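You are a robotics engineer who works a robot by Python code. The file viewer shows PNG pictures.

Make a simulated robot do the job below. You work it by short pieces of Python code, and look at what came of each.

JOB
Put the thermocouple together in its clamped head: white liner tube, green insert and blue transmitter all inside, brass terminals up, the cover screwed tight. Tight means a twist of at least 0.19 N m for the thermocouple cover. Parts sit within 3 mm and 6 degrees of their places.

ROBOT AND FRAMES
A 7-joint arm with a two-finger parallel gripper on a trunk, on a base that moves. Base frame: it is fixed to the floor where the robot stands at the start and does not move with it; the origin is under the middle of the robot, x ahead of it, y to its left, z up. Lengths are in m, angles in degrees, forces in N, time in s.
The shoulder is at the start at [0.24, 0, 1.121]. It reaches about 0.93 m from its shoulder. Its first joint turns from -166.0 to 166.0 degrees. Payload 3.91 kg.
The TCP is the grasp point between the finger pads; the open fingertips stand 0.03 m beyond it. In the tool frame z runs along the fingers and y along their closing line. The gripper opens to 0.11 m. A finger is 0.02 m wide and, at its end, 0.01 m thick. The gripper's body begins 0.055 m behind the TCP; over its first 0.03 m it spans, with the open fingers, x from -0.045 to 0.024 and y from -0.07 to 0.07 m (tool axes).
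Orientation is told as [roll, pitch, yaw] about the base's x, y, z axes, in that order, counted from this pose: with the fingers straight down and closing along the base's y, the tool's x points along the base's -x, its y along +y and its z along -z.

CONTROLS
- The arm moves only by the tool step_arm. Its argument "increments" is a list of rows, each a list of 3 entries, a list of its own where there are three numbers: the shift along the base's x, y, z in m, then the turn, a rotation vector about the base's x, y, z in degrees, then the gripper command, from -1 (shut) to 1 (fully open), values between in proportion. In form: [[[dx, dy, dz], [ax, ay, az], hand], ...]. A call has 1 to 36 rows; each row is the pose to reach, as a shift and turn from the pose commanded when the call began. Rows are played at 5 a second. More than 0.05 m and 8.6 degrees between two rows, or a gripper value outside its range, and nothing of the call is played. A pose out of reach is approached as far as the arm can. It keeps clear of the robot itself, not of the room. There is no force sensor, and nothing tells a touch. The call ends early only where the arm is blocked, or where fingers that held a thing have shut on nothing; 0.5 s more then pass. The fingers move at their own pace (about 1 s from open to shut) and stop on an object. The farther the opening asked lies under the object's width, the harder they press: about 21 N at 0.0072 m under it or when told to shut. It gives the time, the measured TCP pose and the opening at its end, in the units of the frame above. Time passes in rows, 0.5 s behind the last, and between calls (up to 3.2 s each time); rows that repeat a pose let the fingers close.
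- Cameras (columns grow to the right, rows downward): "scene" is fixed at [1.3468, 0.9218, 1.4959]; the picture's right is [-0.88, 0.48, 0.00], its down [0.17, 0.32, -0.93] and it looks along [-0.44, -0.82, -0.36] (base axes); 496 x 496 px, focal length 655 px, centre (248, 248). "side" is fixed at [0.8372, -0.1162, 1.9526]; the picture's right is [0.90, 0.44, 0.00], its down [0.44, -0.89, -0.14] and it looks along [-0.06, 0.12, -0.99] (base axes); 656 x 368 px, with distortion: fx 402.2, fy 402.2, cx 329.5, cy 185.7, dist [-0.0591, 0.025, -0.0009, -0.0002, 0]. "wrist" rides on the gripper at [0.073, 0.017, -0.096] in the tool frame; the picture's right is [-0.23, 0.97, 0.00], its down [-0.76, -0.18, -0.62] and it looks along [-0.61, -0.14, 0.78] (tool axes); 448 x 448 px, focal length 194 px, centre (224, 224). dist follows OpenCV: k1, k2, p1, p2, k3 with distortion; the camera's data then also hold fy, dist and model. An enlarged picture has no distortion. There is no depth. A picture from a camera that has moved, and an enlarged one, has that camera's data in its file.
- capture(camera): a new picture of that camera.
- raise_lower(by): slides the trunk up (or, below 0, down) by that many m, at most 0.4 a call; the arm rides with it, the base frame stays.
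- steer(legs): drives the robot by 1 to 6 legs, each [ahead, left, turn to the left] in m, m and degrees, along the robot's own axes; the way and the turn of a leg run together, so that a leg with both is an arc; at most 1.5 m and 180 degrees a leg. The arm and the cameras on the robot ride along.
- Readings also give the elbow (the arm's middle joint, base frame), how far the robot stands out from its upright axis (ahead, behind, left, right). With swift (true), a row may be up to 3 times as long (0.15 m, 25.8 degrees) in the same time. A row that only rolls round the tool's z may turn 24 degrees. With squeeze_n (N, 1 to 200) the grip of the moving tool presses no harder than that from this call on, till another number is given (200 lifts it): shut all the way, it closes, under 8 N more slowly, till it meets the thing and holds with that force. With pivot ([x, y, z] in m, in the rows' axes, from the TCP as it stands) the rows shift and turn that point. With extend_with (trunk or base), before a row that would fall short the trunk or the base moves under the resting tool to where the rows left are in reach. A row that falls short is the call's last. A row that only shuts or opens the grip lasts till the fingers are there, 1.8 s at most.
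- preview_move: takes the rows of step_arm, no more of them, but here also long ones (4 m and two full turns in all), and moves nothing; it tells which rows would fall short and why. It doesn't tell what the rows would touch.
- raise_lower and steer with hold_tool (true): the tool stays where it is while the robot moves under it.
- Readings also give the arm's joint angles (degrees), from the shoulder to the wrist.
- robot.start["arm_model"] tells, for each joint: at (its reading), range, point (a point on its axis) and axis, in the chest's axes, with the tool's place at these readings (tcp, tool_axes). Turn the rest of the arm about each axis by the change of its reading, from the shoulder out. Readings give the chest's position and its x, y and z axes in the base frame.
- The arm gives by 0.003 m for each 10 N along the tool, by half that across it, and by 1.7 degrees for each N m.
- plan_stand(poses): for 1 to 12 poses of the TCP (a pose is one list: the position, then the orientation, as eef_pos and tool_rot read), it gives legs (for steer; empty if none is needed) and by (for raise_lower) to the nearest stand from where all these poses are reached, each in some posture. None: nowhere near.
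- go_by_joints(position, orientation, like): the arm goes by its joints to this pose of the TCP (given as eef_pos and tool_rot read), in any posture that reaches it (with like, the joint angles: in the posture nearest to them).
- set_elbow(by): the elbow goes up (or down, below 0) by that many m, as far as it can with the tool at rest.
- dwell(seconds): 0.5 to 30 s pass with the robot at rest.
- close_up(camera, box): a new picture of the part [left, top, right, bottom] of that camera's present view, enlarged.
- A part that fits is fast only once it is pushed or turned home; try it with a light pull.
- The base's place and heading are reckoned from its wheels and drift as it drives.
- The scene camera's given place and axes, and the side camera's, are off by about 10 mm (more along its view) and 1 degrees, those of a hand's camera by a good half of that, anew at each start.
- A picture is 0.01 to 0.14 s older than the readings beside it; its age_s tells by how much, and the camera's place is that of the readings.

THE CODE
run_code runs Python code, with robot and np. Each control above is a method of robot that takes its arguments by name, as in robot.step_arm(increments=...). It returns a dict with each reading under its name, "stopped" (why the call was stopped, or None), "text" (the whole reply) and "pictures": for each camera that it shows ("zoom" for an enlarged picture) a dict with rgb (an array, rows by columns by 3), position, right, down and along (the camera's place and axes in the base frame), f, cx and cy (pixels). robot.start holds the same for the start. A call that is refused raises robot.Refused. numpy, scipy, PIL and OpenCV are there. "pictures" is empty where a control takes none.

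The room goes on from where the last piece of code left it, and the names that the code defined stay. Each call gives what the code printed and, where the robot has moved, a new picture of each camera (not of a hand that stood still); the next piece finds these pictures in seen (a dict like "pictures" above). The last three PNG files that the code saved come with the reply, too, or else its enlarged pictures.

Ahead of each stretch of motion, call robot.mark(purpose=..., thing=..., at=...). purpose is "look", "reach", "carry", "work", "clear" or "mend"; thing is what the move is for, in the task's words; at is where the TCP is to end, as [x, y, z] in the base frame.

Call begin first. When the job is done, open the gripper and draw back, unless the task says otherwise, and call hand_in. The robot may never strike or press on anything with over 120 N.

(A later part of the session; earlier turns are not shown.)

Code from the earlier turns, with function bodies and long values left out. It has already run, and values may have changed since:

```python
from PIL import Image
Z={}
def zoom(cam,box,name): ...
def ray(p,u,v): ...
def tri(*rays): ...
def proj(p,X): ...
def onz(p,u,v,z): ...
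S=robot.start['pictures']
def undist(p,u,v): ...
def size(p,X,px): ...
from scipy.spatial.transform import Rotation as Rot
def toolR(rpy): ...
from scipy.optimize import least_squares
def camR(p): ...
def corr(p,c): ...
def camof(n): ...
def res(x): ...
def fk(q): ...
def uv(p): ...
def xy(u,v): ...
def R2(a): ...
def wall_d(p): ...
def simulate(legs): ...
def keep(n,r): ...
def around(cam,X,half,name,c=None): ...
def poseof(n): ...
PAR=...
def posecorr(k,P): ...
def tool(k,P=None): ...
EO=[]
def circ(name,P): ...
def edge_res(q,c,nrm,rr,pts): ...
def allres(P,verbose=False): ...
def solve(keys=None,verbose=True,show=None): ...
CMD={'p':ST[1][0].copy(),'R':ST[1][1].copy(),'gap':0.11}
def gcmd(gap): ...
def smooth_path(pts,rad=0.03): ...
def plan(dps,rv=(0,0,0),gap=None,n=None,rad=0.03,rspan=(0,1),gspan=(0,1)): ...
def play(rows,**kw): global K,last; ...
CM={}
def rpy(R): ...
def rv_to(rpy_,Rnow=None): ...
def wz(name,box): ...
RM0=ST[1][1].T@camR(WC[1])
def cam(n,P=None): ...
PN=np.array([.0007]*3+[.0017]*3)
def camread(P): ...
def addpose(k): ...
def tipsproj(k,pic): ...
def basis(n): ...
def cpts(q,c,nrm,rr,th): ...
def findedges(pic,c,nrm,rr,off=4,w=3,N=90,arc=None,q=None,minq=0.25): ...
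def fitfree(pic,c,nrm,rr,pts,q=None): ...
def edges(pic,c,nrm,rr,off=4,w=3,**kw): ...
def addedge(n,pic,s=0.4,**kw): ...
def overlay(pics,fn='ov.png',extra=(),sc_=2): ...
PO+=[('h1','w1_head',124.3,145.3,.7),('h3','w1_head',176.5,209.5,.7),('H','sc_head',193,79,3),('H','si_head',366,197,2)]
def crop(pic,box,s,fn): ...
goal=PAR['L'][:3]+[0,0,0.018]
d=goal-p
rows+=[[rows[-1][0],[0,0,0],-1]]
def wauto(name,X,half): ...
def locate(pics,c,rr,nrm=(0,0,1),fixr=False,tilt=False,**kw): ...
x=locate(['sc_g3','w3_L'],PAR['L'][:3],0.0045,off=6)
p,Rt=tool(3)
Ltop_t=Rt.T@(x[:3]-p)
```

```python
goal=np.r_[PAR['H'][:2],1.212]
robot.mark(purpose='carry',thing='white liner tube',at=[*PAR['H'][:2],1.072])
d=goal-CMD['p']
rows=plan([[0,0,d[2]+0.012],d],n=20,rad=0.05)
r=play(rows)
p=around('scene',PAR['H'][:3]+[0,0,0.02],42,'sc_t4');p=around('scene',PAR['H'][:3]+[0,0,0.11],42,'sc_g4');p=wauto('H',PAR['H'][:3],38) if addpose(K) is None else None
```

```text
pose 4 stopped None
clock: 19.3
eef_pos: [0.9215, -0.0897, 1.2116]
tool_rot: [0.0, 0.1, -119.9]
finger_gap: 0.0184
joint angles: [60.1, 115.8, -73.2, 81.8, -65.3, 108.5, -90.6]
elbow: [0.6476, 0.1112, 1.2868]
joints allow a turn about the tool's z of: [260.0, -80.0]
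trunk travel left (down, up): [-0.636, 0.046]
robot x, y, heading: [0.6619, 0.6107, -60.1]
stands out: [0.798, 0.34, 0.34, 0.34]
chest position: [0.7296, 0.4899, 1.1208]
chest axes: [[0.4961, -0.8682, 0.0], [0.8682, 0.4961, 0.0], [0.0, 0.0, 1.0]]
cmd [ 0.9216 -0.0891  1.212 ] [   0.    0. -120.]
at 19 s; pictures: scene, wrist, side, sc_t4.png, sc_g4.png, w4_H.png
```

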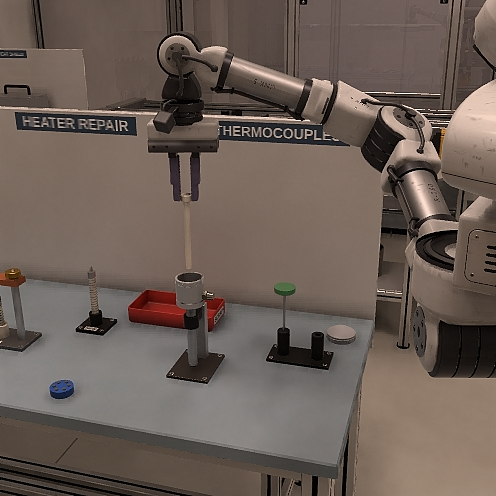

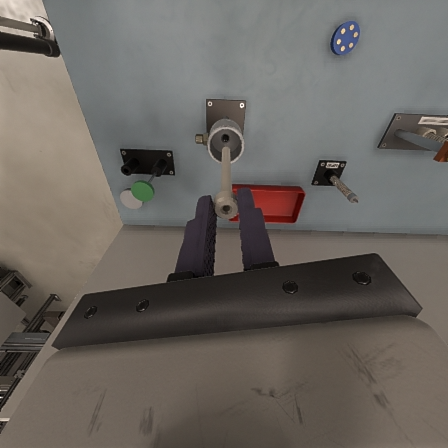

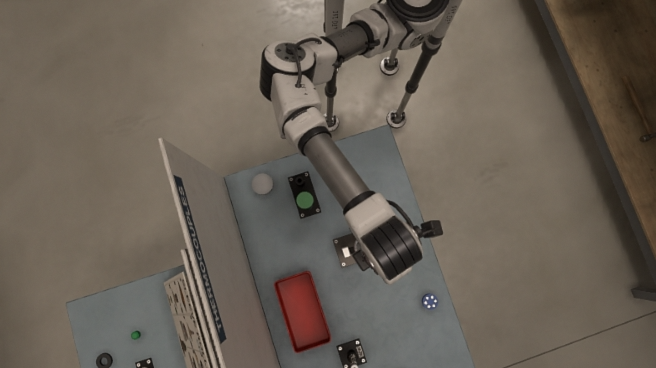

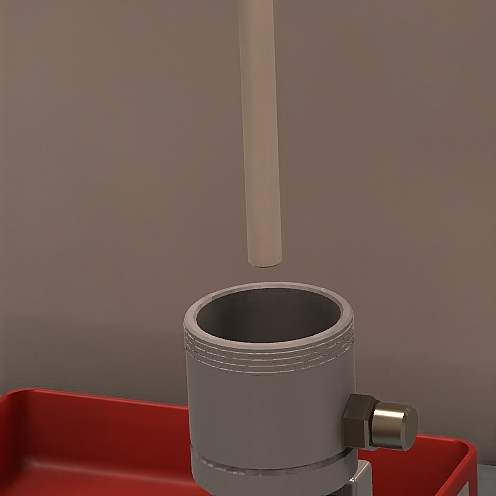

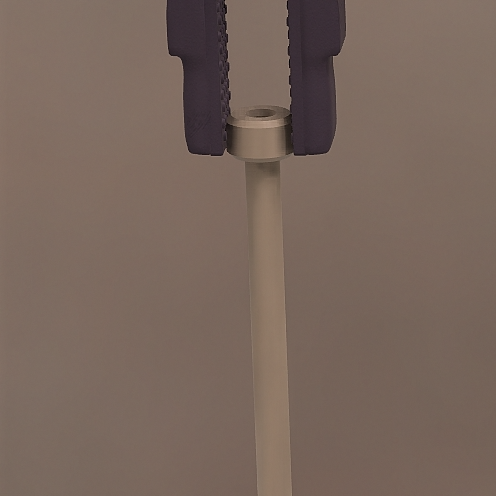

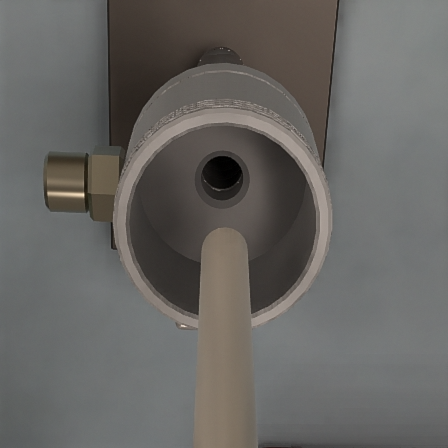

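```python
wauto('T',PAR['T'][:3],38);wauto('rack',[0.72,-0.04,0.9],42);wauto('hb',[0.93,-0.08,0.857],38)
addedge('H','w4_H',off=5,w=2,arc=[(-65,245)]);addedge('T','w4_T',off=6);addedge('G','w4_rack',off=5)
solve(keys=['p4'],verbose=False)
for n,pic in[('r1','w4_rack'),('r2','w4_rack'),('r3','w4_rack'),('r4','w4_rack'),('h1','w4_hb'),('h3','w4_hb')]:
    if n!='r2': addedge(n,pic,off=2,w=2)
PAR['F']=np.r_[tri(ray(cam('w4_H'),222.5,179.5),ray(cam('si_head'),357.3,196))[0],0.007];print(PAR['F'])
addedge('F','w4_H',off=1,w=2);addedge('F','si_head',off=1,w=1.6)
solve(show=['H','F','T','G','C','p4','mount'])
print(tool(4)[0],rpy(tool(4)[1]))
overlay(['w4_H','w4_T'])
```

```text
H w4_H 73 d mm [-0.06 -0.36  0.  ] r 21.43 med 0.17
T w4_T 90 d mm [ 0.06 -0.05  0.  ] r 20.49 med 0.18
G w4_rack 87 d mm [-0.73 -0.35  0.  ] r 19.99 med 0.19
cost 59.31570055676956
p4 [-0.0002  0.0003 -0.0007 -0.0004 -0.001  -0.0008] [0.12 0.16 0.12 0.67 0.38 0.38]
r1 w4_rack 90 d mm [0.04 0.07 0.  ] r 4.16 med 0.2
r3 w4_rack 90 d mm [0.02 0.06 0.  ] r 4.14 med 0.01
r4 w4_rack 90 d mm [0.02 0.05 0.  ] r 4.17 med 0.02
h1 w4_hb 90 d mm [-0.06 -0.01  0.  ] r 4.0 med 0.02
h3 w4_hb 90 d mm [-0.05  0.    0.  ] r 4.0 med 0.01
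[ 0.9217 -0.0891  0.9992  0.007 ]
F w4_H 90 d mm [-0.14 -0.08  0.  ] r 7.06 med 0.0
F si_head 90 d mm [-0.03  0.03  0.  ] r 7.05 med 0.0
pt L w0 [-0.1886  2.0158]
pt L w1_rack [-1.7363  2.0586]
tip w0_fl 1 -1 [-0.8  0.3]
tip w0_fl -1 -1 [-0.5 -0.9]
tip w0_fr 1 1 [-0.   0.6]
tip w0_fr -1 1 [ 1.  -2.8]
tip sc_grip0 -1 -1 [ 0.1 -0.5]
tip sc_grip0 1 -1 [1.  0.2]
tip sc_grip0 -1 1 [-0.6 -0.8]
tip si_f -1 -1 [-0. -0.]
tip si_f -1 1 [0.2 0.9]
tip sc_grip1 -1 -1 [ 0.5 -1.1]
tip sc_grip1 1 -1 [ 0.2 -0.9]
tip sc_grip1 1 1 [-0.4  0.9]
tip w2_L 1 -1 [ 1.5 -0.1]
tip w2_L -1 -1 [1.7 2.7]
tip w2_L 1 1 [-2.1  0.8]
tip sc_g2 1 1 [0.2 0.9]
tip sc_g2 1 -1 [-0.5  1. ]
cost 61.115633953412484
H [ 0.9218 -0.0893  1.0387  0.0214] [0.5  0.55 0.72 0.05]
G [ 0.7463 -0.0539  0.9955  0.02  ] [0.48 0.5  0.75 0.04]
C [ 0.6081 -0.057   0.8635  0.029 ] [0.64 0.62 0.92 0.08]
T [ 1.1524 -0.1374  0.8634  0.0205] [0.81 0.9  0.92 0.05]
mount [ 0.0795  0.0174 -0.0991  0.0014 -0.0058 -0.0017] [0.33 0.24 0.63 1.06 1.28 1.48]
p4 [ 0.0001  0.0001 -0.0006 -0.0003 -0.0005 -0.0004] [0.48 0.48 0.42 1.01 0.91 0.9 ]
F [ 0.9218 -0.0892  0.9995  0.0071] [0.51 0.56 0.86 0.04]
[ 0.9216 -0.0896  1.211 ] [   0.0348    0.1009 -119.9254]
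at 19 s; pictures: w4_rack.png, w4_hb.png, ov.png
```

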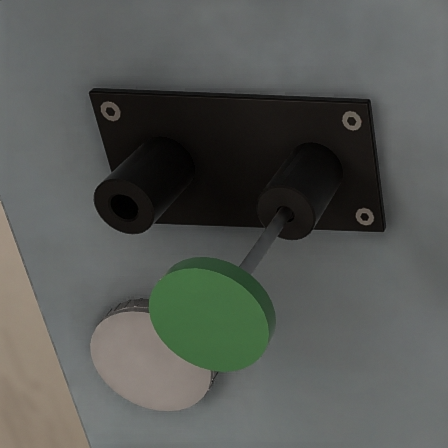

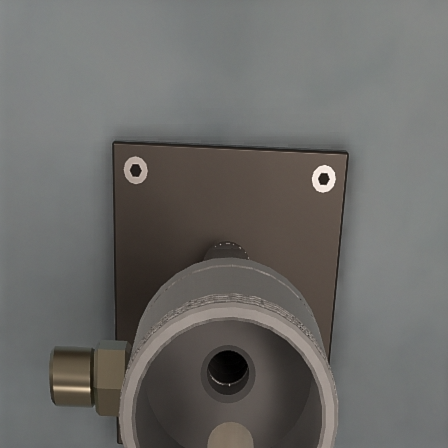

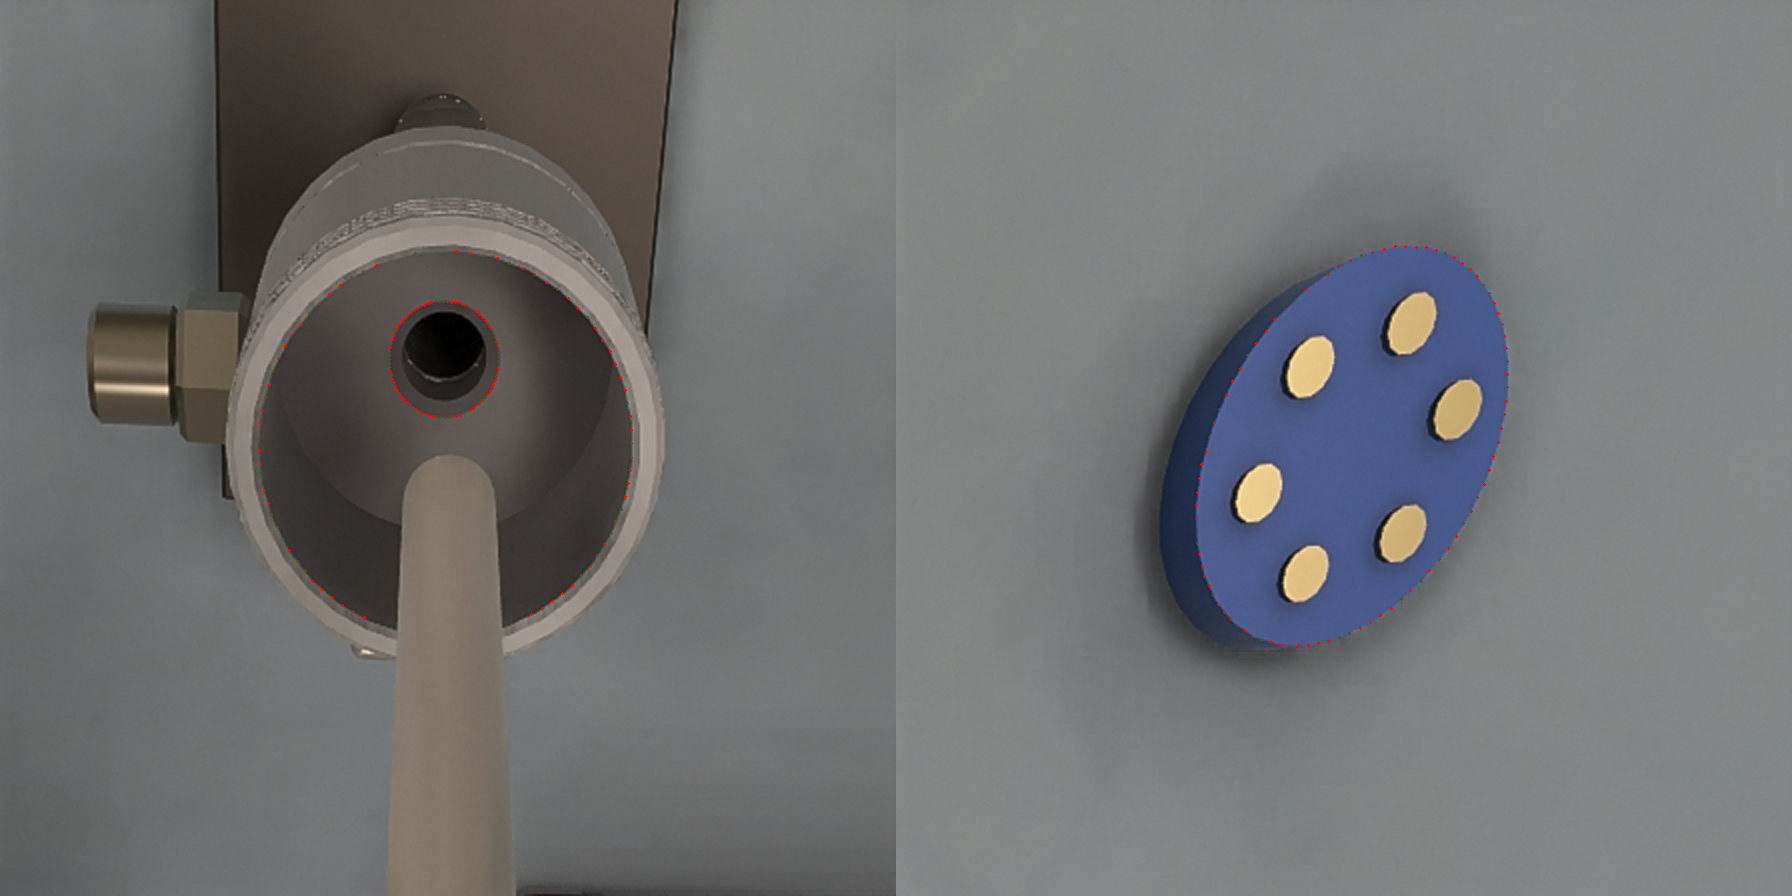

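```python
c=tri(ray(cam('sc_t4'),264.5,261),ray(cam('w4_H'),224.5,251.5));print(c)
x=locate([('sc_t4',{'arc':[(185,355)]}),('w4_H',{'arc':[(0,180)]})],c[0],0.005,off=2,w=2)
p,Rt=tool(4);tip_t=Rt.T@(x[:3]-p);print('tip in tool',tip_t,'tip-H',x[:3]-PAR['F'][:3])
wauto('L',p+Rt@Ltop_t,38)
x2=locate(['sc_g4','w4_L'],p+Rt@Ltop_t,0.0045,off=3,w=2);print(Rt.T@(x2[:3]-p))
tipL=x[:3].copy()
```

```text
(array([ 0.9222, -0.0895,  1.0564]), [9.968423207804393e-05, 9.96842320782718e-05])
locate [ 0.9223 -0.0893  1.0567  0.005   0.      0.    ] rms 0.15 [37, 45]
tip in tool [0.0004 0.0004 0.1542] tip-H [ 0.0005 -0.0001  0.0572]
locate [ 0.9215 -0.0896  1.1901  0.0045  0.      0.    ] rms 0.25 [82, 90]
[-0.0001 -0.0001  0.0209]
at 19 s; pictures: w4_L.png
```

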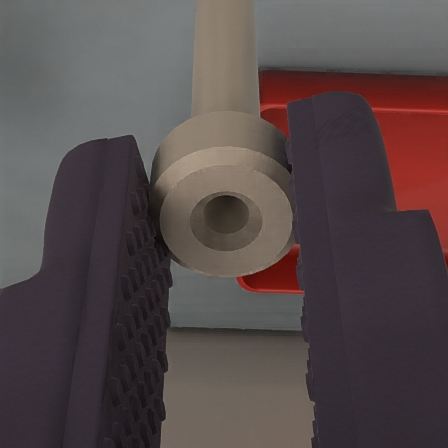

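```python
robot.mark(purpose='carry',thing='white liner tube',at=[0.9218,-0.0892,1.072])
dz=1.072-tool(4)[0][2]
rows=plan([[0.0004,0.0004,-0.02],[0.0004,0.0004,dz]],rv=[-0.1,0.3,0],n=20,rspan=(0,0.3))
r=play(rows);addpose(K)
p=around('scene',PAR['H'][:3]+[0,0,0.0],42,'sc_g5');p=wauto('H',PAR['H'][:3],48)
```

```text
pose 5 stopped None
clock: 23.6
eef_pos: [0.9224, -0.09, 1.072]
tool_rot: [0.2, -0.3, -120.0]
finger_gap: 0.018
joint angles: [63.7, 106.3, -81.6, 96.0, -73.1, 96.2, -86.0]
elbow: [0.6145, 0.098, 1.2275]
joints allow a turn about the tool's z of: [260.0, -80.0]
trunk travel left (down, up): [-0.636, 0.046]
robot x, y, heading: [0.6619, 0.6107, -60.1]
stands out: [0.798, 0.34, 0.34, 0.366]
chest position: [0.7296, 0.4899, 1.1206]
chest axes: [[0.4961, -0.8682, 0.0], [0.8682, 0.4961, 0.0], [0.0, 0.0, 1.0]]
cmd [ 0.922  -0.0887  1.073 ] [  -0.2098   -0.2366 -119.9996]
at 24 s; pictures: scene, wrist, side, sc_g5.png, w5_H.png
```

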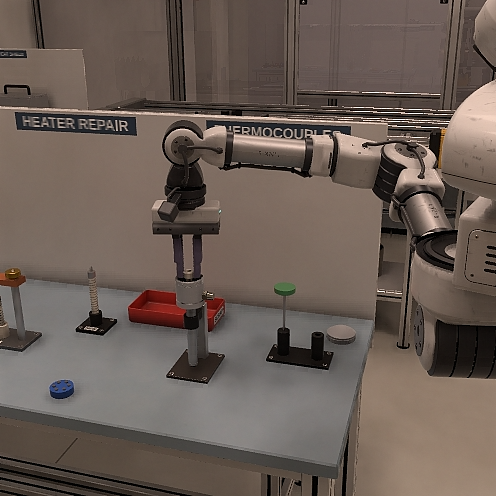

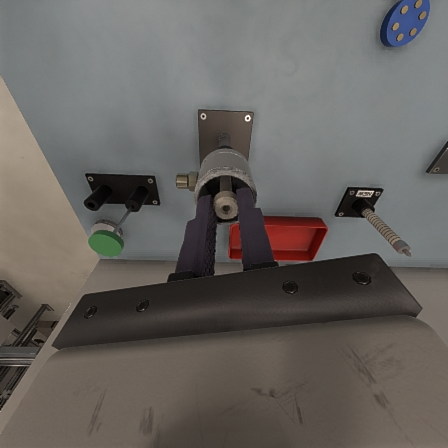

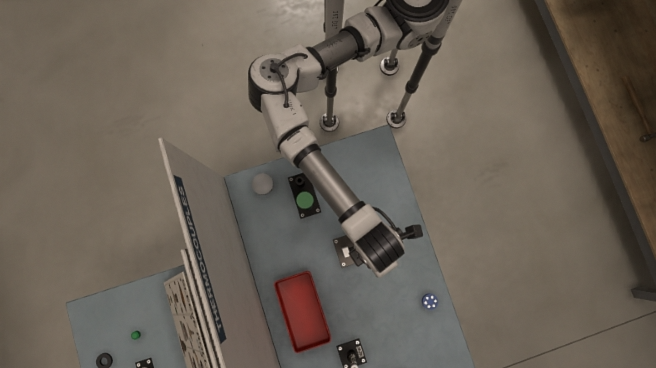

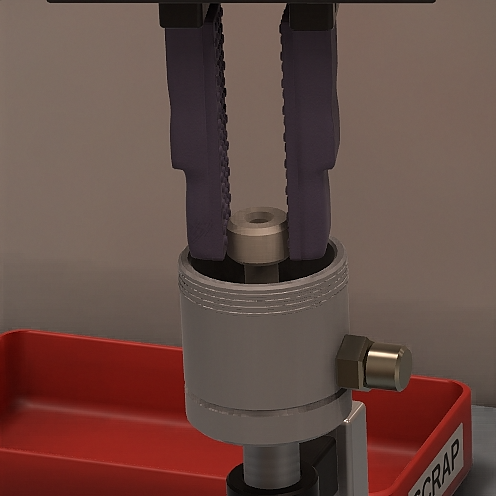

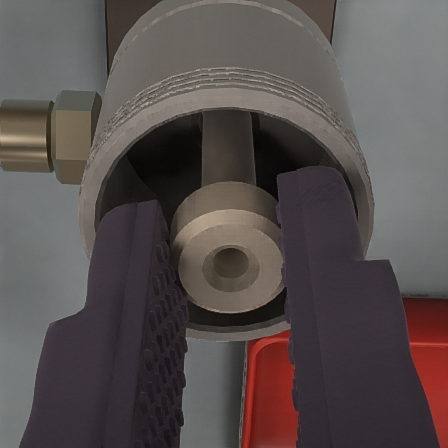

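```python
wauto('T',PAR['T'][:3],38);wauto('rack',[0.72,-0.04,0.9],50);wauto('hb',[0.93,-0.08,0.857],38)
robot.mark(purpose='clear',thing='white liner tube',at=[0.9218,-0.0892,1.072])
z=[0,0,0]
r=play([[z,z,gcmd(0.024)],[z,z,gcmd(0.032)]]);addpose(K)
p=around('scene',PAR['H'][:3]+[0,0,0.0],42,'sc_g6');p=wauto('H',PAR['H'][:3],48)
```

```text
pose 6 stopped None
clock: 25.0
eef_pos: [0.9226, -0.0901, 1.0719]
tool_rot: [-0.3, -0.3, -119.9]
finger_gap: 0.0319
joint angles: [63.4, 106.4, -81.8, 95.6, -73.0, 96.6, -86.0]
elbow: [0.6181, 0.0972, 1.2258]
joints allow a turn about the tool's z of: [260.0, -80.0]
trunk travel left (down, up): [-0.636, 0.046]
robot x, y, heading: [0.6619, 0.6108, -60.1]
stands out: [0.799, 0.34, 0.34, 0.364]
chest position: [0.7296, 0.4899, 1.1206]
chest axes: [[0.4961, -0.8682, 0.0], [0.8682, 0.4961, 0.0], [0.0, 0.0, 1.0]]
cmd [ 0.922  -0.0887  1.073 ] [  -0.2098   -0.2366 -119.9996]
at 25 s; pictures: scene, wrist, side, w5_hb.png, sc_g6.png, w6_H.png
```

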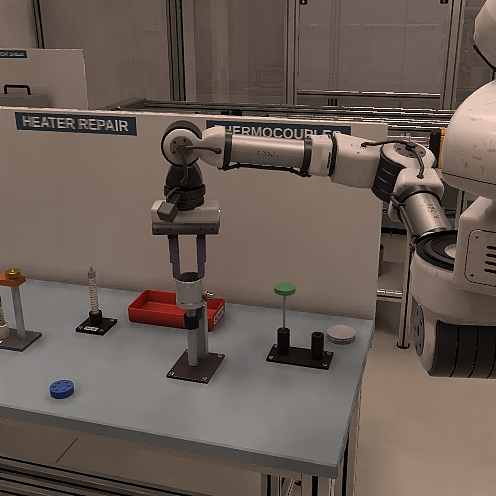

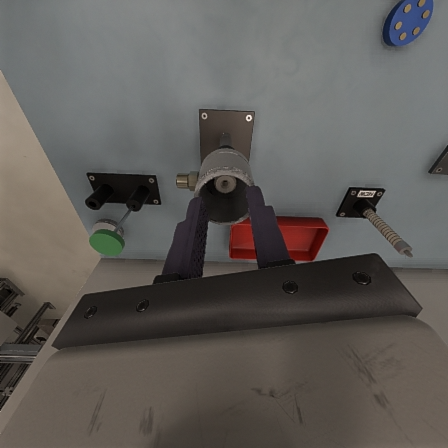

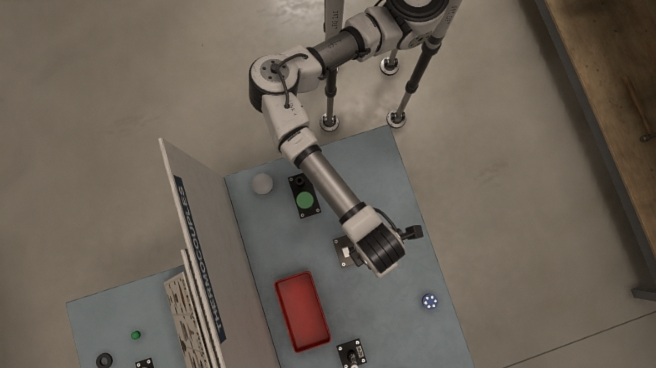

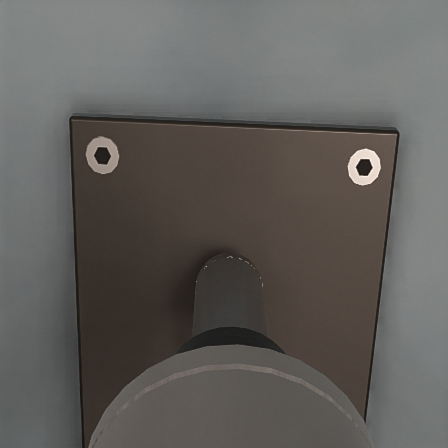

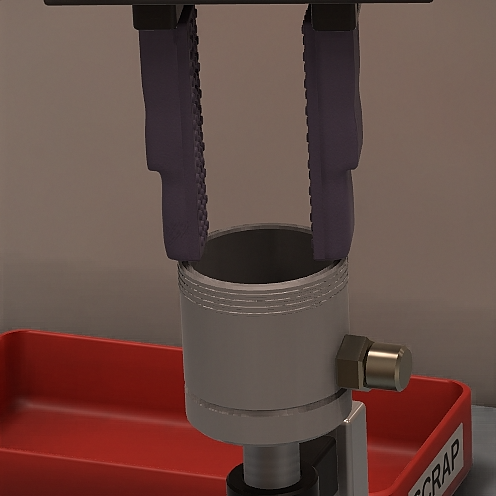

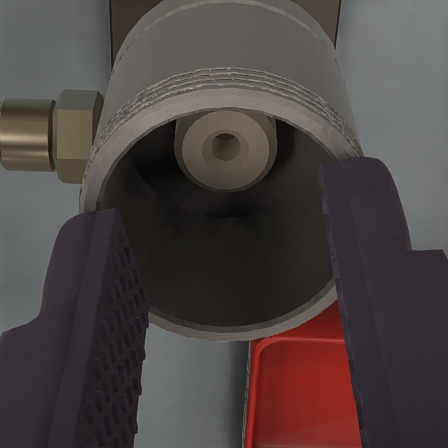

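```python
def regpose(k,items):
    "register wrist pose k from static circles; items: (name,pic,kw)"
    n,pic,kw=items[0];addedge(n,pic,**{'off':12,**kw});solve(keys=['p%d'%k],verbose=False,show=[])
    for n,pic,kw in items: addedge(n,pic,**{'off':3,'w':2,**kw})
    solve(keys=['p%d'%k],verbose=False)
    print('tool',k,tool(k)[0],rpy(tool(k)[1]),'minus cmd',tool(k)[0]-CM[k][0])
wauto('T',PAR['T'][:3],38);wauto('rack',[0.72,-0.04,0.9],50);wauto('hb',[0.93,-0.08,0.857],38)
for k in(5,6):
    regpose(k,[('h1','w%d_hb'%k,{}),('h3','w%d_hb'%k,{}),('T','w%d_T'%k,{}),('r1','w%d_rack'%k,{}),('r3','w%d_rack'%k,{}),('H','w%d_H'%k,{'arc':[(240,300),(155,175)],'off':0,'w':3})])
q=cam('w6_H');o,d=ray(q,225.7,154);t=((PAR['H'][:2]-o[:2])@d[:2])/(d[:2]@d[:2]);c=o+t*d;print('liner top',c)
pts,c2,r2,e=edges('w6_H',c,np.array([0,0,1.]),0.0045,off=2,w=2);print(c2,r2)
# collar height from the first scene picture
q=cam('sc_g2');Lc=PAR['L'][:3];dirc=(q['position']-Lc)*[1,1,0];dirc/=np.linalg.norm(dirc)
for dz in(0.002,0.008,0.010,0.011,0.012): print(dz,proj(q,Lc+dirc*0.01-[0,0,dz]))
Gc=PAR['G'][:3]
for dz in(0.0,0.008,0.009,0.010): print('G',dz,proj(q,Gc+dirc*0.02-[0,0,dz]))
crop('sc_g2',(0,250,320,400),4,'c1.png');crop('sc_g4',(180,80,340,200),6,'c2.png');overlay(['w6_H'])
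```

```text
h1 w5_hb 90 d mm [ 0.34 -0.77  0.  ] r 4.01 med 0.19
cost 63.99941603726664
h1 w5_hb 90 d mm [ 0.   -0.01  0.  ] r 4.01 med 0.19
h3 w5_hb 90 d mm [-0.02 -0.08  0.  ] r 3.99 med 0.19
T w5_T 69 d mm [ 0.07 -0.29  0.  ] r 20.49 med 0.19
r1 w5_rack 90 d mm [0.17 0.19 0.  ] r 4.19 med 0.2
r3 w5_rack 90 d mm [0.1  0.14 0.  ] r 4.2 med 0.2
H w5_H 16 d mm [-0.17  0.15  0.  ] r 21.37 med 0.16
cost 70.31224273507388
p5 [0.     0.0004 0.     0.0016 0.0014 0.0015] [0.09 0.07 0.07 0.36 0.35 0.21]
tool 5 [ 0.9224 -0.0896  1.072 ] [   0.0841   -0.2586 -119.9151] minus cmd [ 0.0004 -0.0009 -0.001 ]
h1 w6_hb 90 d mm [ 0.29 -0.64  0.  ] r 4.01 med 0.19
cost 70.27392988369157
h1 w6_hb 90 d mm [ 0. -0.  0.] r 4.01 med 0.19
h3 w6_hb 90 d mm [ 0.08 -0.06  0.  ] r 4.0 med 0.19
T w6_T 67 d mm [ 0.4  -0.11  0.  ] r 20.51 med 0.19
r1 w6_rack 90 d mm [-0.08  0.02  0.  ] r 4.2 med 0.2
r3 w6_rack 90 d mm [-0.02  0.01  0.  ] r 4.19 med 0.19
H w6_H 17 d mm [-0.18 -0.08  0.  ] r 21.44 med 0.16
cost 76.03210368008341
p6 [-0.      0.0004 -0.      0.001   0.0015 -0.0004] [0.09 0.07 0.07 0.37 0.34 0.2 ]
tool 6 [ 0.9226 -0.0897  1.0719] [  -0.4051   -0.2927 -119.9237] minus cmd [ 0.0006 -0.001  -0.0012]
liner top [ 0.9216 -0.0891  1.012 ]
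[ 0.922  -0.0887  1.012 ] 0.0045450398927603716
0.002 [266.567 347.681]
0.008 [265.9566 365.3636]
0.01 [265.7537 371.2438]
0.011 [265.6523 374.1813]
0.012 [265.5509 377.1171]
G 0.0 [ 60.2311 314.1107]
G 0.008 [ 59.9092 337.6497]
G 0.009 [ 59.8691 340.5843]
G 0.01 [ 59.829  343.5171]
at 25 s; pictures: c1.png, c2.png, ov.png
```

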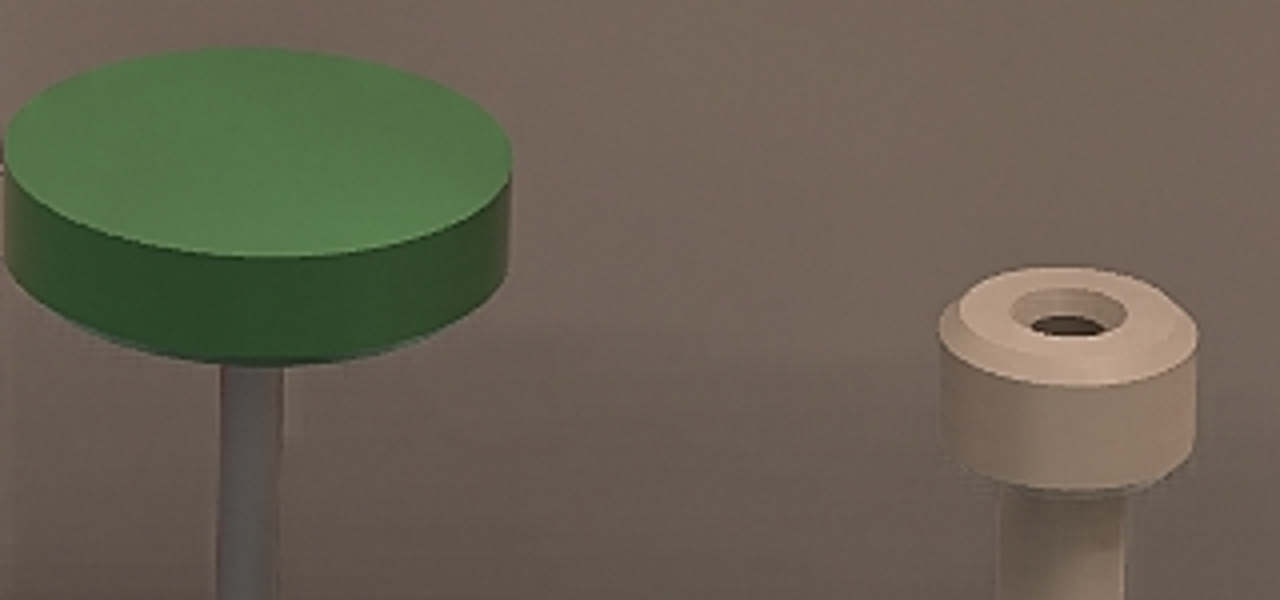

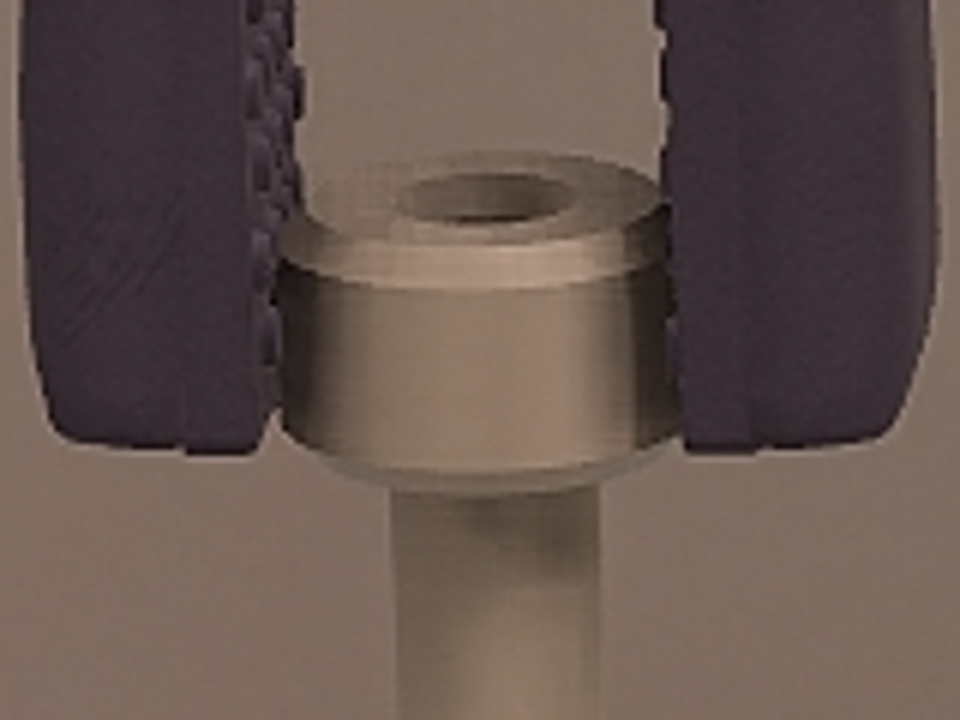

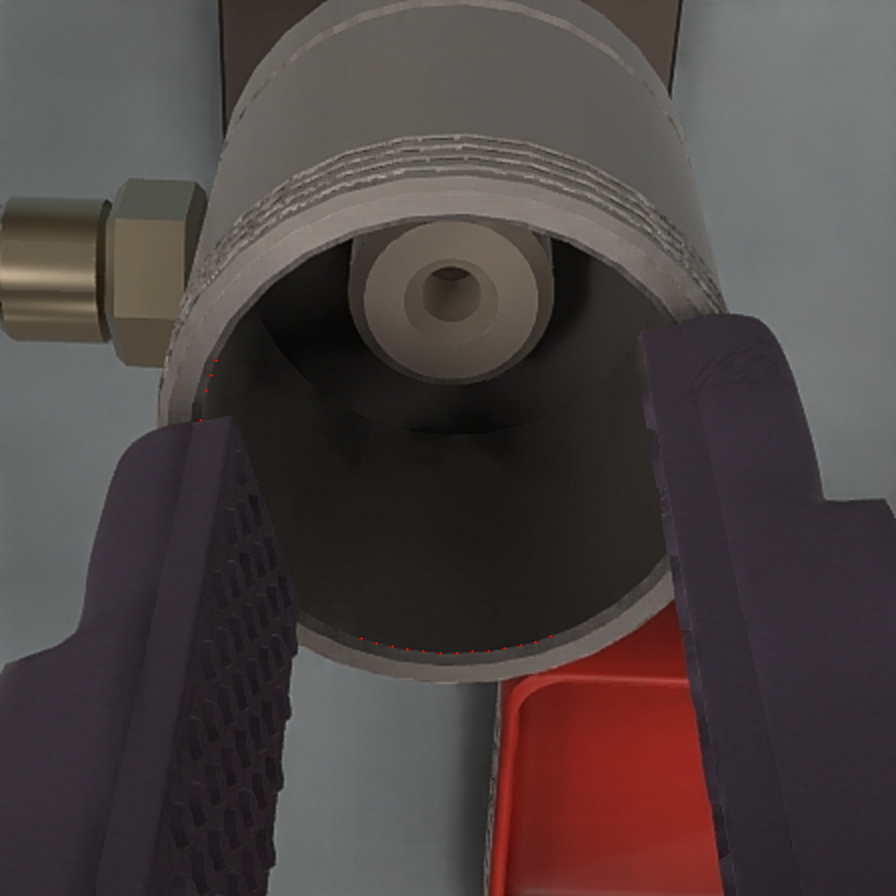

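```python
goal=PAR['G'][:3]+[0,0,0.0212]
robot.mark(purpose='reach',thing='green insert',at=goal.tolist())
d=goal-CMD['p']
rows=plan([[0,0,0.02],[d[0],d[1],0.005],d],rv=rv_to([0,0,-120]),gap=0.06,n=14,rad=0.025,gspan=(0.2,0.6))
r=play(rows);addpose(K)
p=around('scene',PAR['G'][:3]+[0,0,-0.035],42,'sc_g7');wauto('rack',[0.73,-0.03,0.87],52);wauto('G',PAR['G'][:3],52)
regpose(7,[('G','w7_G',{}),('r1','w7_rack',{}),('r2','w7_rack',{}),('r3','w7_rack',{})])
p,Rt=tool(7);print('G in tool',Rt.T@(PAR['G'][:3]-p))
```

```text
pose 7 stopped None
clock: 28.3
eef_pos: [0.7472, -0.0549, 1.0162]
tool_rot: [-0.1, 0.0, -119.9]
finger_gap: 0.0584
joint angles: [89.9, 98.9, -81.1, 110.3, -78.5, 95.1, -98.7]
elbow: [0.4897, 0.1964, 1.178]
joints allow a turn about the tool's z of: [150.0, -70.0]
trunk travel left (down, up): [-0.636, 0.046]
robot x, y, heading: [0.6618, 0.6108, -60.1]
stands out: [0.682, 0.34, 0.34, 0.422]
chest position: [0.7296, 0.4899, 1.1206]
chest axes: [[0.4961, -0.8682, 0.0], [0.8682, 0.4961, 0.0], [0.0, 0.0, 1.0]]
cmd [ 0.7463 -0.0539  1.0167] [   0.    0. -120.]
G w7_G 84 d mm [0.11 0.09 0.  ] r 19.96 med 0.22
cost 78.75272067536808
G w7_G 83 d mm [ 0.01 -0.01  0.  ] r 20.02 med 0.21
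r1 w7_rack 90 d mm [0.   0.07 0.  ] r 4.1 med 0.2
r2 w7_rack 25 d mm [ 2.62 -0.11  0.  ] r 4.94 med 0.3
r3 w7_rack 90 d mm [0.05 0.   0.  ] r 4.05 med 0.1
cost 201.36862150944665
p7 [ 0.0004  0.0004  0.001  -0.0016  0.0043  0.0016] [0.08 0.09 0.15 0.59 0.47 0.7 ]
tool 7 [ 0.7476 -0.0545  1.0172] [  -0.2654   -0.2025 -119.8069] minus cmd [ 0.0013 -0.0006  0.0005]
G in tool [-0.0001 -0.0013  0.0217]
at 28 s; pictures: scene, wrist, side, sc_g7.png, w7_rack.png, w7_G.png
```

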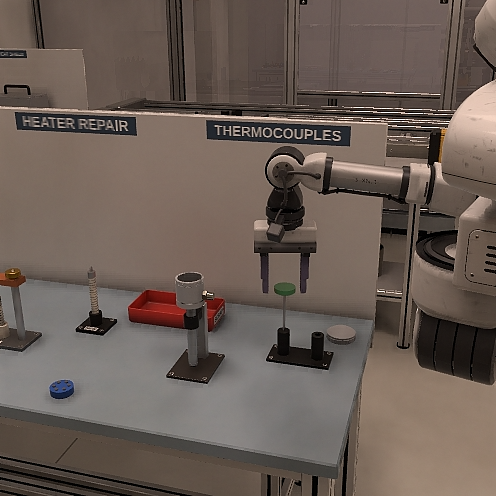

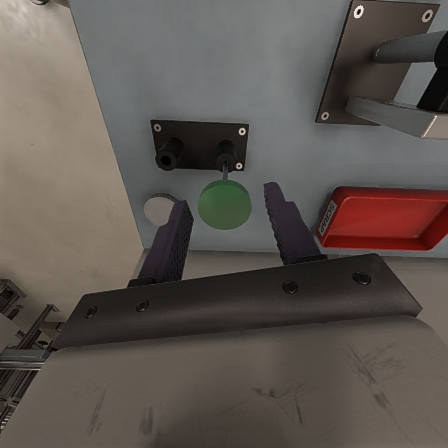

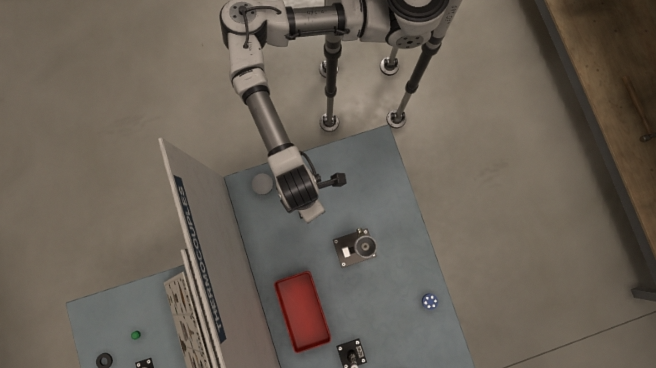

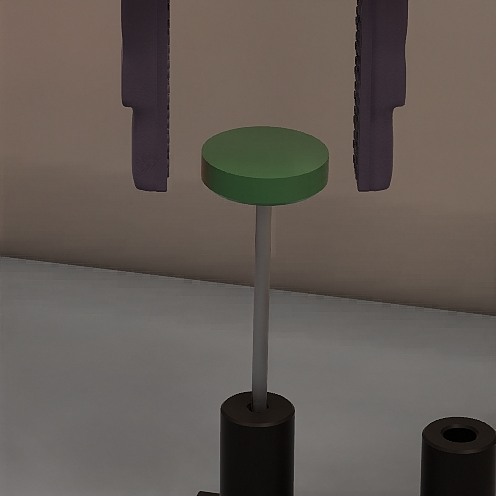

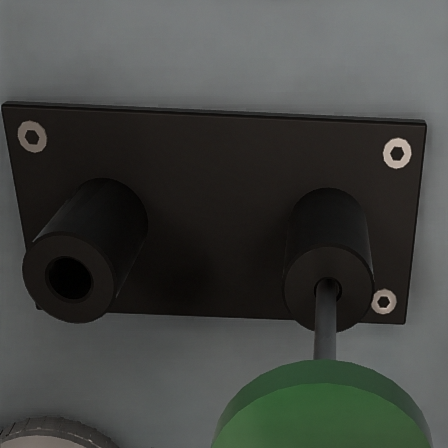

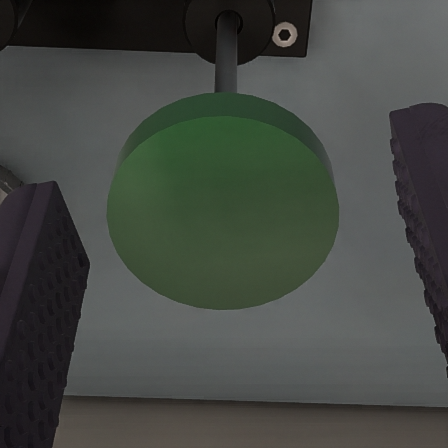

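```python
EO[:]=[o for o in EO if (o[0],o[1])!=('r2','w7_rack')]
regpose(7,[('G','w7_G',{}),('r1','w7_rack',{}),('r4','w7_rack',{}),('r3','w7_rack',{})])
zoom('side',[310,217,410,273],'si_head7')
xL=locate(['si_head7','w6_H'],np.array([0.9218,-0.089,1.0117]),0.0045,off=2,w=1.6)
robot.mark(purpose='reach',thing='green insert',at=tool(7)[0].tolist())
r=play([[z,z,-1]],squeeze_n=15);addpose(K)
p=around('scene',PAR['G'][:3]+[0,0,-0.035],42,'sc_g8');wauto('rack',[0.73,-0.03,0.87],52);wauto('G',PAR['G'][:3],52)
Image.fromarray(Z['si_head7']['rgb']).save('w8_rack.png')
```

```text
G w7_G 84 d mm [-0.02 -0.06  0.  ] r 20.15 med 0.22
cost 80.0779388308262
G w7_G 84 d mm [ 0.01 -0.    0.  ] r 20.01 med 0.21
r1 w7_rack 90 d mm [-0.02  0.02  0.  ] r 4.1 med 0.2
r4 w7_rack 82 d mm [ 0.03 -0.03  0.  ] r 4.05 med 0.17
r3 w7_rack 90 d mm [ 0.01 -0.02  0.  ] r 4.05 med 0.16
cost 81.17273401388505
p7 [ 0.      0.      0.0003 -0.0003  0.0005  0.0014] [0.08 0.09 0.14 0.53 0.49 0.71]
tool 7 [ 0.7472 -0.0549  1.0165] [  -0.1173   -0.0277 -119.8212] minus cmd [ 0.0009 -0.0009 -0.0003]
locate [ 0.9218 -0.0888  1.0115  0.0046  0.      0.    ] rms 0.15 [90, 78]
pose 8 stopped None
clock: 29.5
eef_pos: [0.7474, -0.0549, 1.0161]
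tool_rot: [-0.1, 0.0, -119.9]
finger_gap: 0.0385
joint angles: [89.9, 98.9, -81.1, 110.3, -78.5, 95.1, -98.7]
elbow: [0.4897, 0.1964, 1.178]
joints allow a turn about the tool's z of: [150.0, -70.0]
trunk travel left (down, up): [-0.636, 0.046]
robot x, y, heading: [0.6619, 0.6108, -60.1]
stands out: [0.682, 0.34, 0.34, 0.422]
chest position: [0.7296, 0.4899, 1.1206]
chest axes: [[0.4961, -0.8682, 0.0], [0.8682, 0.4961, 0.0], [0.0, 0.0, 1.0]]
cmd [ 0.7463 -0.0539  1.0167] [   0.    0. -120.]
at 30 s; pictures: scene, wrist, side, sc_g8.png, w8_G.png, w8_rack.png
```

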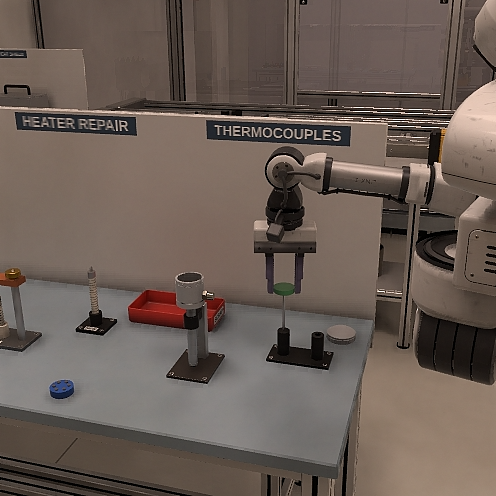

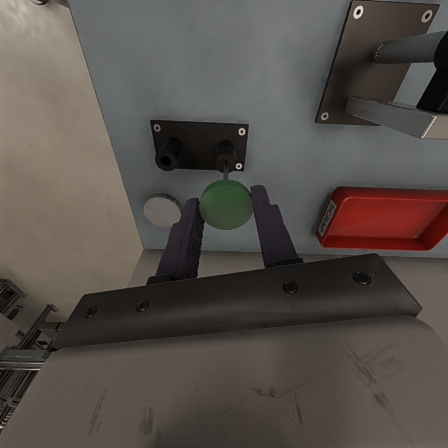

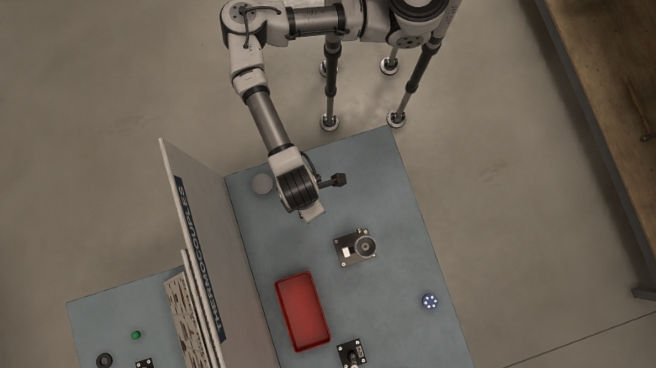

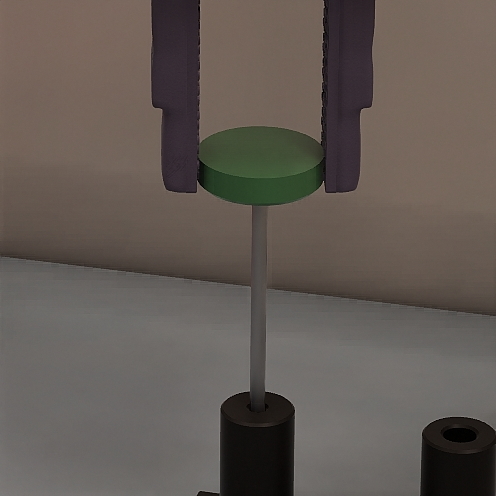

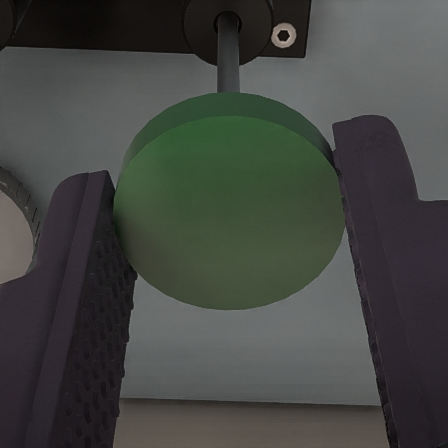

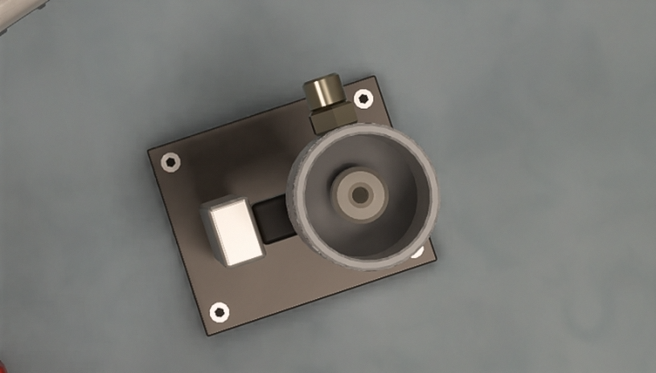

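```python
goal=np.r_[xL[:2],1.214]
robot.mark(purpose='carry',thing='green insert',at=[*xL[:2],1.072])
d=goal-CMD['p']
rows=plan([[0,0,d[2]+0.012],d],n=20,rad=0.06)
r=play(rows);addpose(K)
wauto('T',PAR['T'][:3],38);wauto('rack',[0.72,-0.04,0.9],42);wauto('hb',[0.93,-0.08,0.857],38);wauto('G',tool(K)[0]-[0,0,0.021],50)
p=around('scene',PAR['H'][:3]+[0,0,0.02],42,'sc_t9');p=around('scene',PAR['H'][:3]+[0,0,0.11],42,'sc_g9');wauto('H',PAR['H'][:3],38)
k=K
regpose(k,[('H','w%d_H'%k,{'arc':[(-65,245)],'w':2,'off':5}),('h1','w%d_hb'%k,{}),('h3','w%d_hb'%k,{}),('T','w%d_T'%k,{}),('r1','w%d_rack'%k,{}),('r3','w%d_rack'%k,{})])
```

```text
pose 9 stopped None
clock: 33.8
eef_pos: [0.923, -0.0905, 1.2128]
tool_rot: [-0.1, 0.0, -119.9]
finger_gap: 0.0386
joint angles: [59.5, 115.5, -72.7, 81.3, -66.0, 109.3, -90.5]
elbow: [0.6548, 0.104, 1.2864]
joints allow a turn about the tool's z of: [260.0, -80.0]
trunk travel left (down, up): [-0.636, 0.046]
robot x, y, heading: [0.6619, 0.6108, -60.1]
stands out: [0.799, 0.34, 0.34, 0.34]
chest position: [0.7297, 0.4899, 1.1213]
chest axes: [[0.4961, -0.8682, 0.0], [0.8682, 0.4961, 0.0], [0.0001, 0.0, 1.0]]
cmd [ 0.9218 -0.0888  1.214 ] [   0.    0. -120.]
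H w9_H 77 d mm [ 0.49 -0.35  0.  ] r 21.37 med 0.2
cost 85.44281708339368
H w9_H 77 d mm [ 0.01 -0.    0.  ] r 21.4 med 0.2
h1 w9_hb 90 d mm [0.04 0.05 0.  ] r 4.0 med 0.01
h3 w9_hb 90 d mm [0.06 0.03 0.  ] r 4.01 med 0.02
T w9_T 90 d mm [ 0.16 -0.06  0.  ] r 20.49 med 0.02
r1 w9_rack 90 d mm [0.04 0.14 0.  ] r 4.15 med 0.2
r3 w9_rack 90 d mm [0.02 0.13 0.  ] r 4.14 med 0.01
cost 88.23008709435291
p9 [-0.0003  0.0004  0.0001  0.      0.0006  0.0006] [0.11 0.13 0.11 0.39 0.31 0.24]
tool 9 [ 0.9227 -0.0901  1.2129] [  -0.1286   -0.0136 -119.8683] minus cmd [ 0.0008 -0.0013 -0.0011]
at 34 s; pictures: scene, wrist, side, sc_t9.png, sc_g9.png, w9_H.png
```

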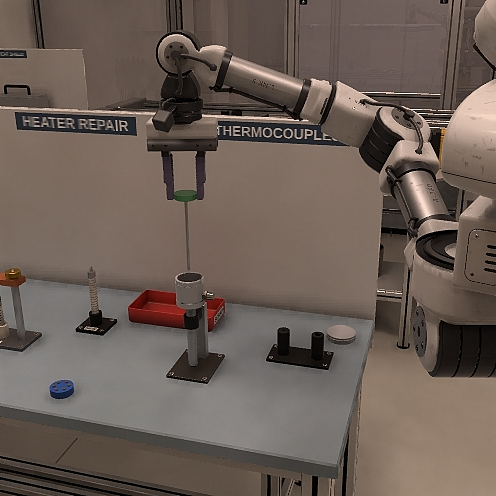

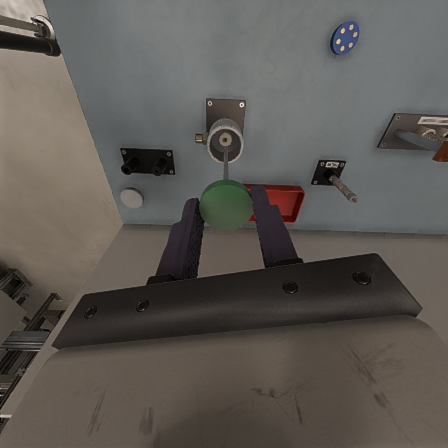

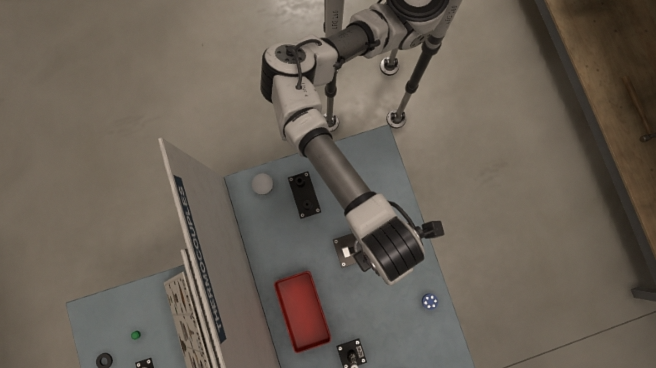

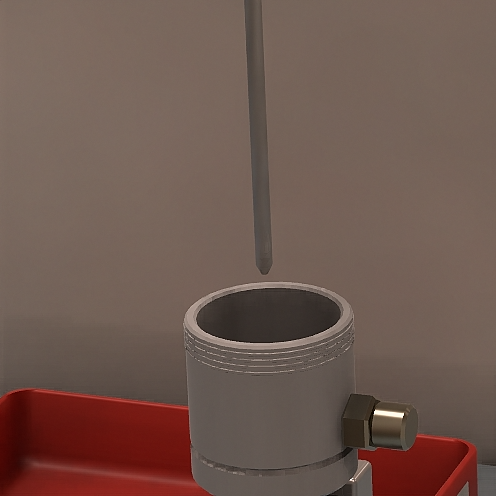

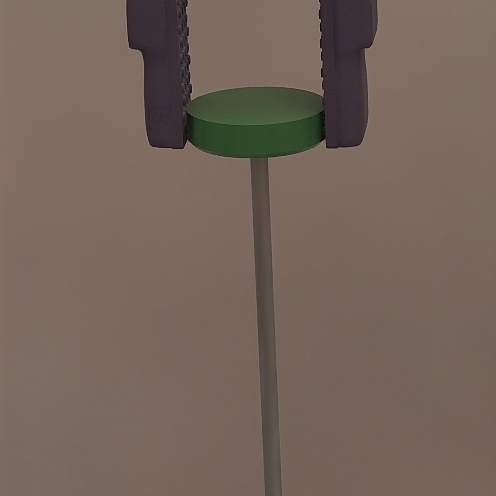

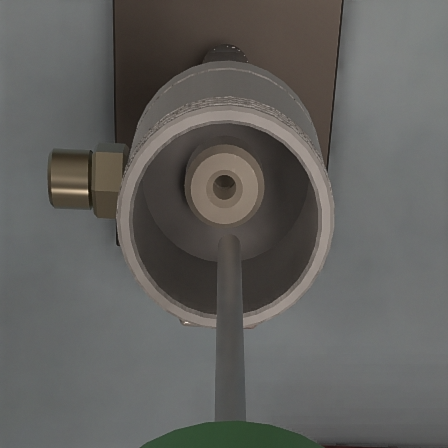

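```python
c=tri(ray(cam('sc_t9'),264.2,263),ray(cam('w9_H'),229.7,247.5));print(c)
p,Rt=tool(9)
xg=locate(['sc_g9','w9_G'],p+Rt@[0,0,0.0207],0.02,off=3,w=2,tilt=True)
print('disc in tool',Rt.T@(xg[:3]-p),'tip in tool',Rt.T@(c[0]-p))
print('tip - bore',c[0]-xL[:3],'disc - bore',xg[:3]-xL[:3])
locate(['si_head7','w9_H'],xL[:3],0.0045,off=2,w=1.6)
crop('w9_H',(190,150,270,290),8,'c1.png');crop('sc_t9',(235,220,295,290),8,'c2.png')
```

```text
(array([ 0.9225, -0.0899,  1.0556]), [0.00013960678665685312, 0.00013960678665696712])
locate [ 0.9227 -0.0897  1.1925  0.02   -0.001  -0.0011] rms 0.35 [77, 78]
disc in tool [ 0.0004 -0.0001  0.0204] tip in tool [0.0002 0.     0.1573]
tip - bore [ 0.0006 -0.001   0.0441] disc - bore [ 0.0009 -0.0009  0.181 ]
locate [ 0.9219 -0.0889  1.0115  0.0046  0.      0.    ] rms 0.08 [90, 90]
at 34 s; pictures: c1.png, c2.png
```

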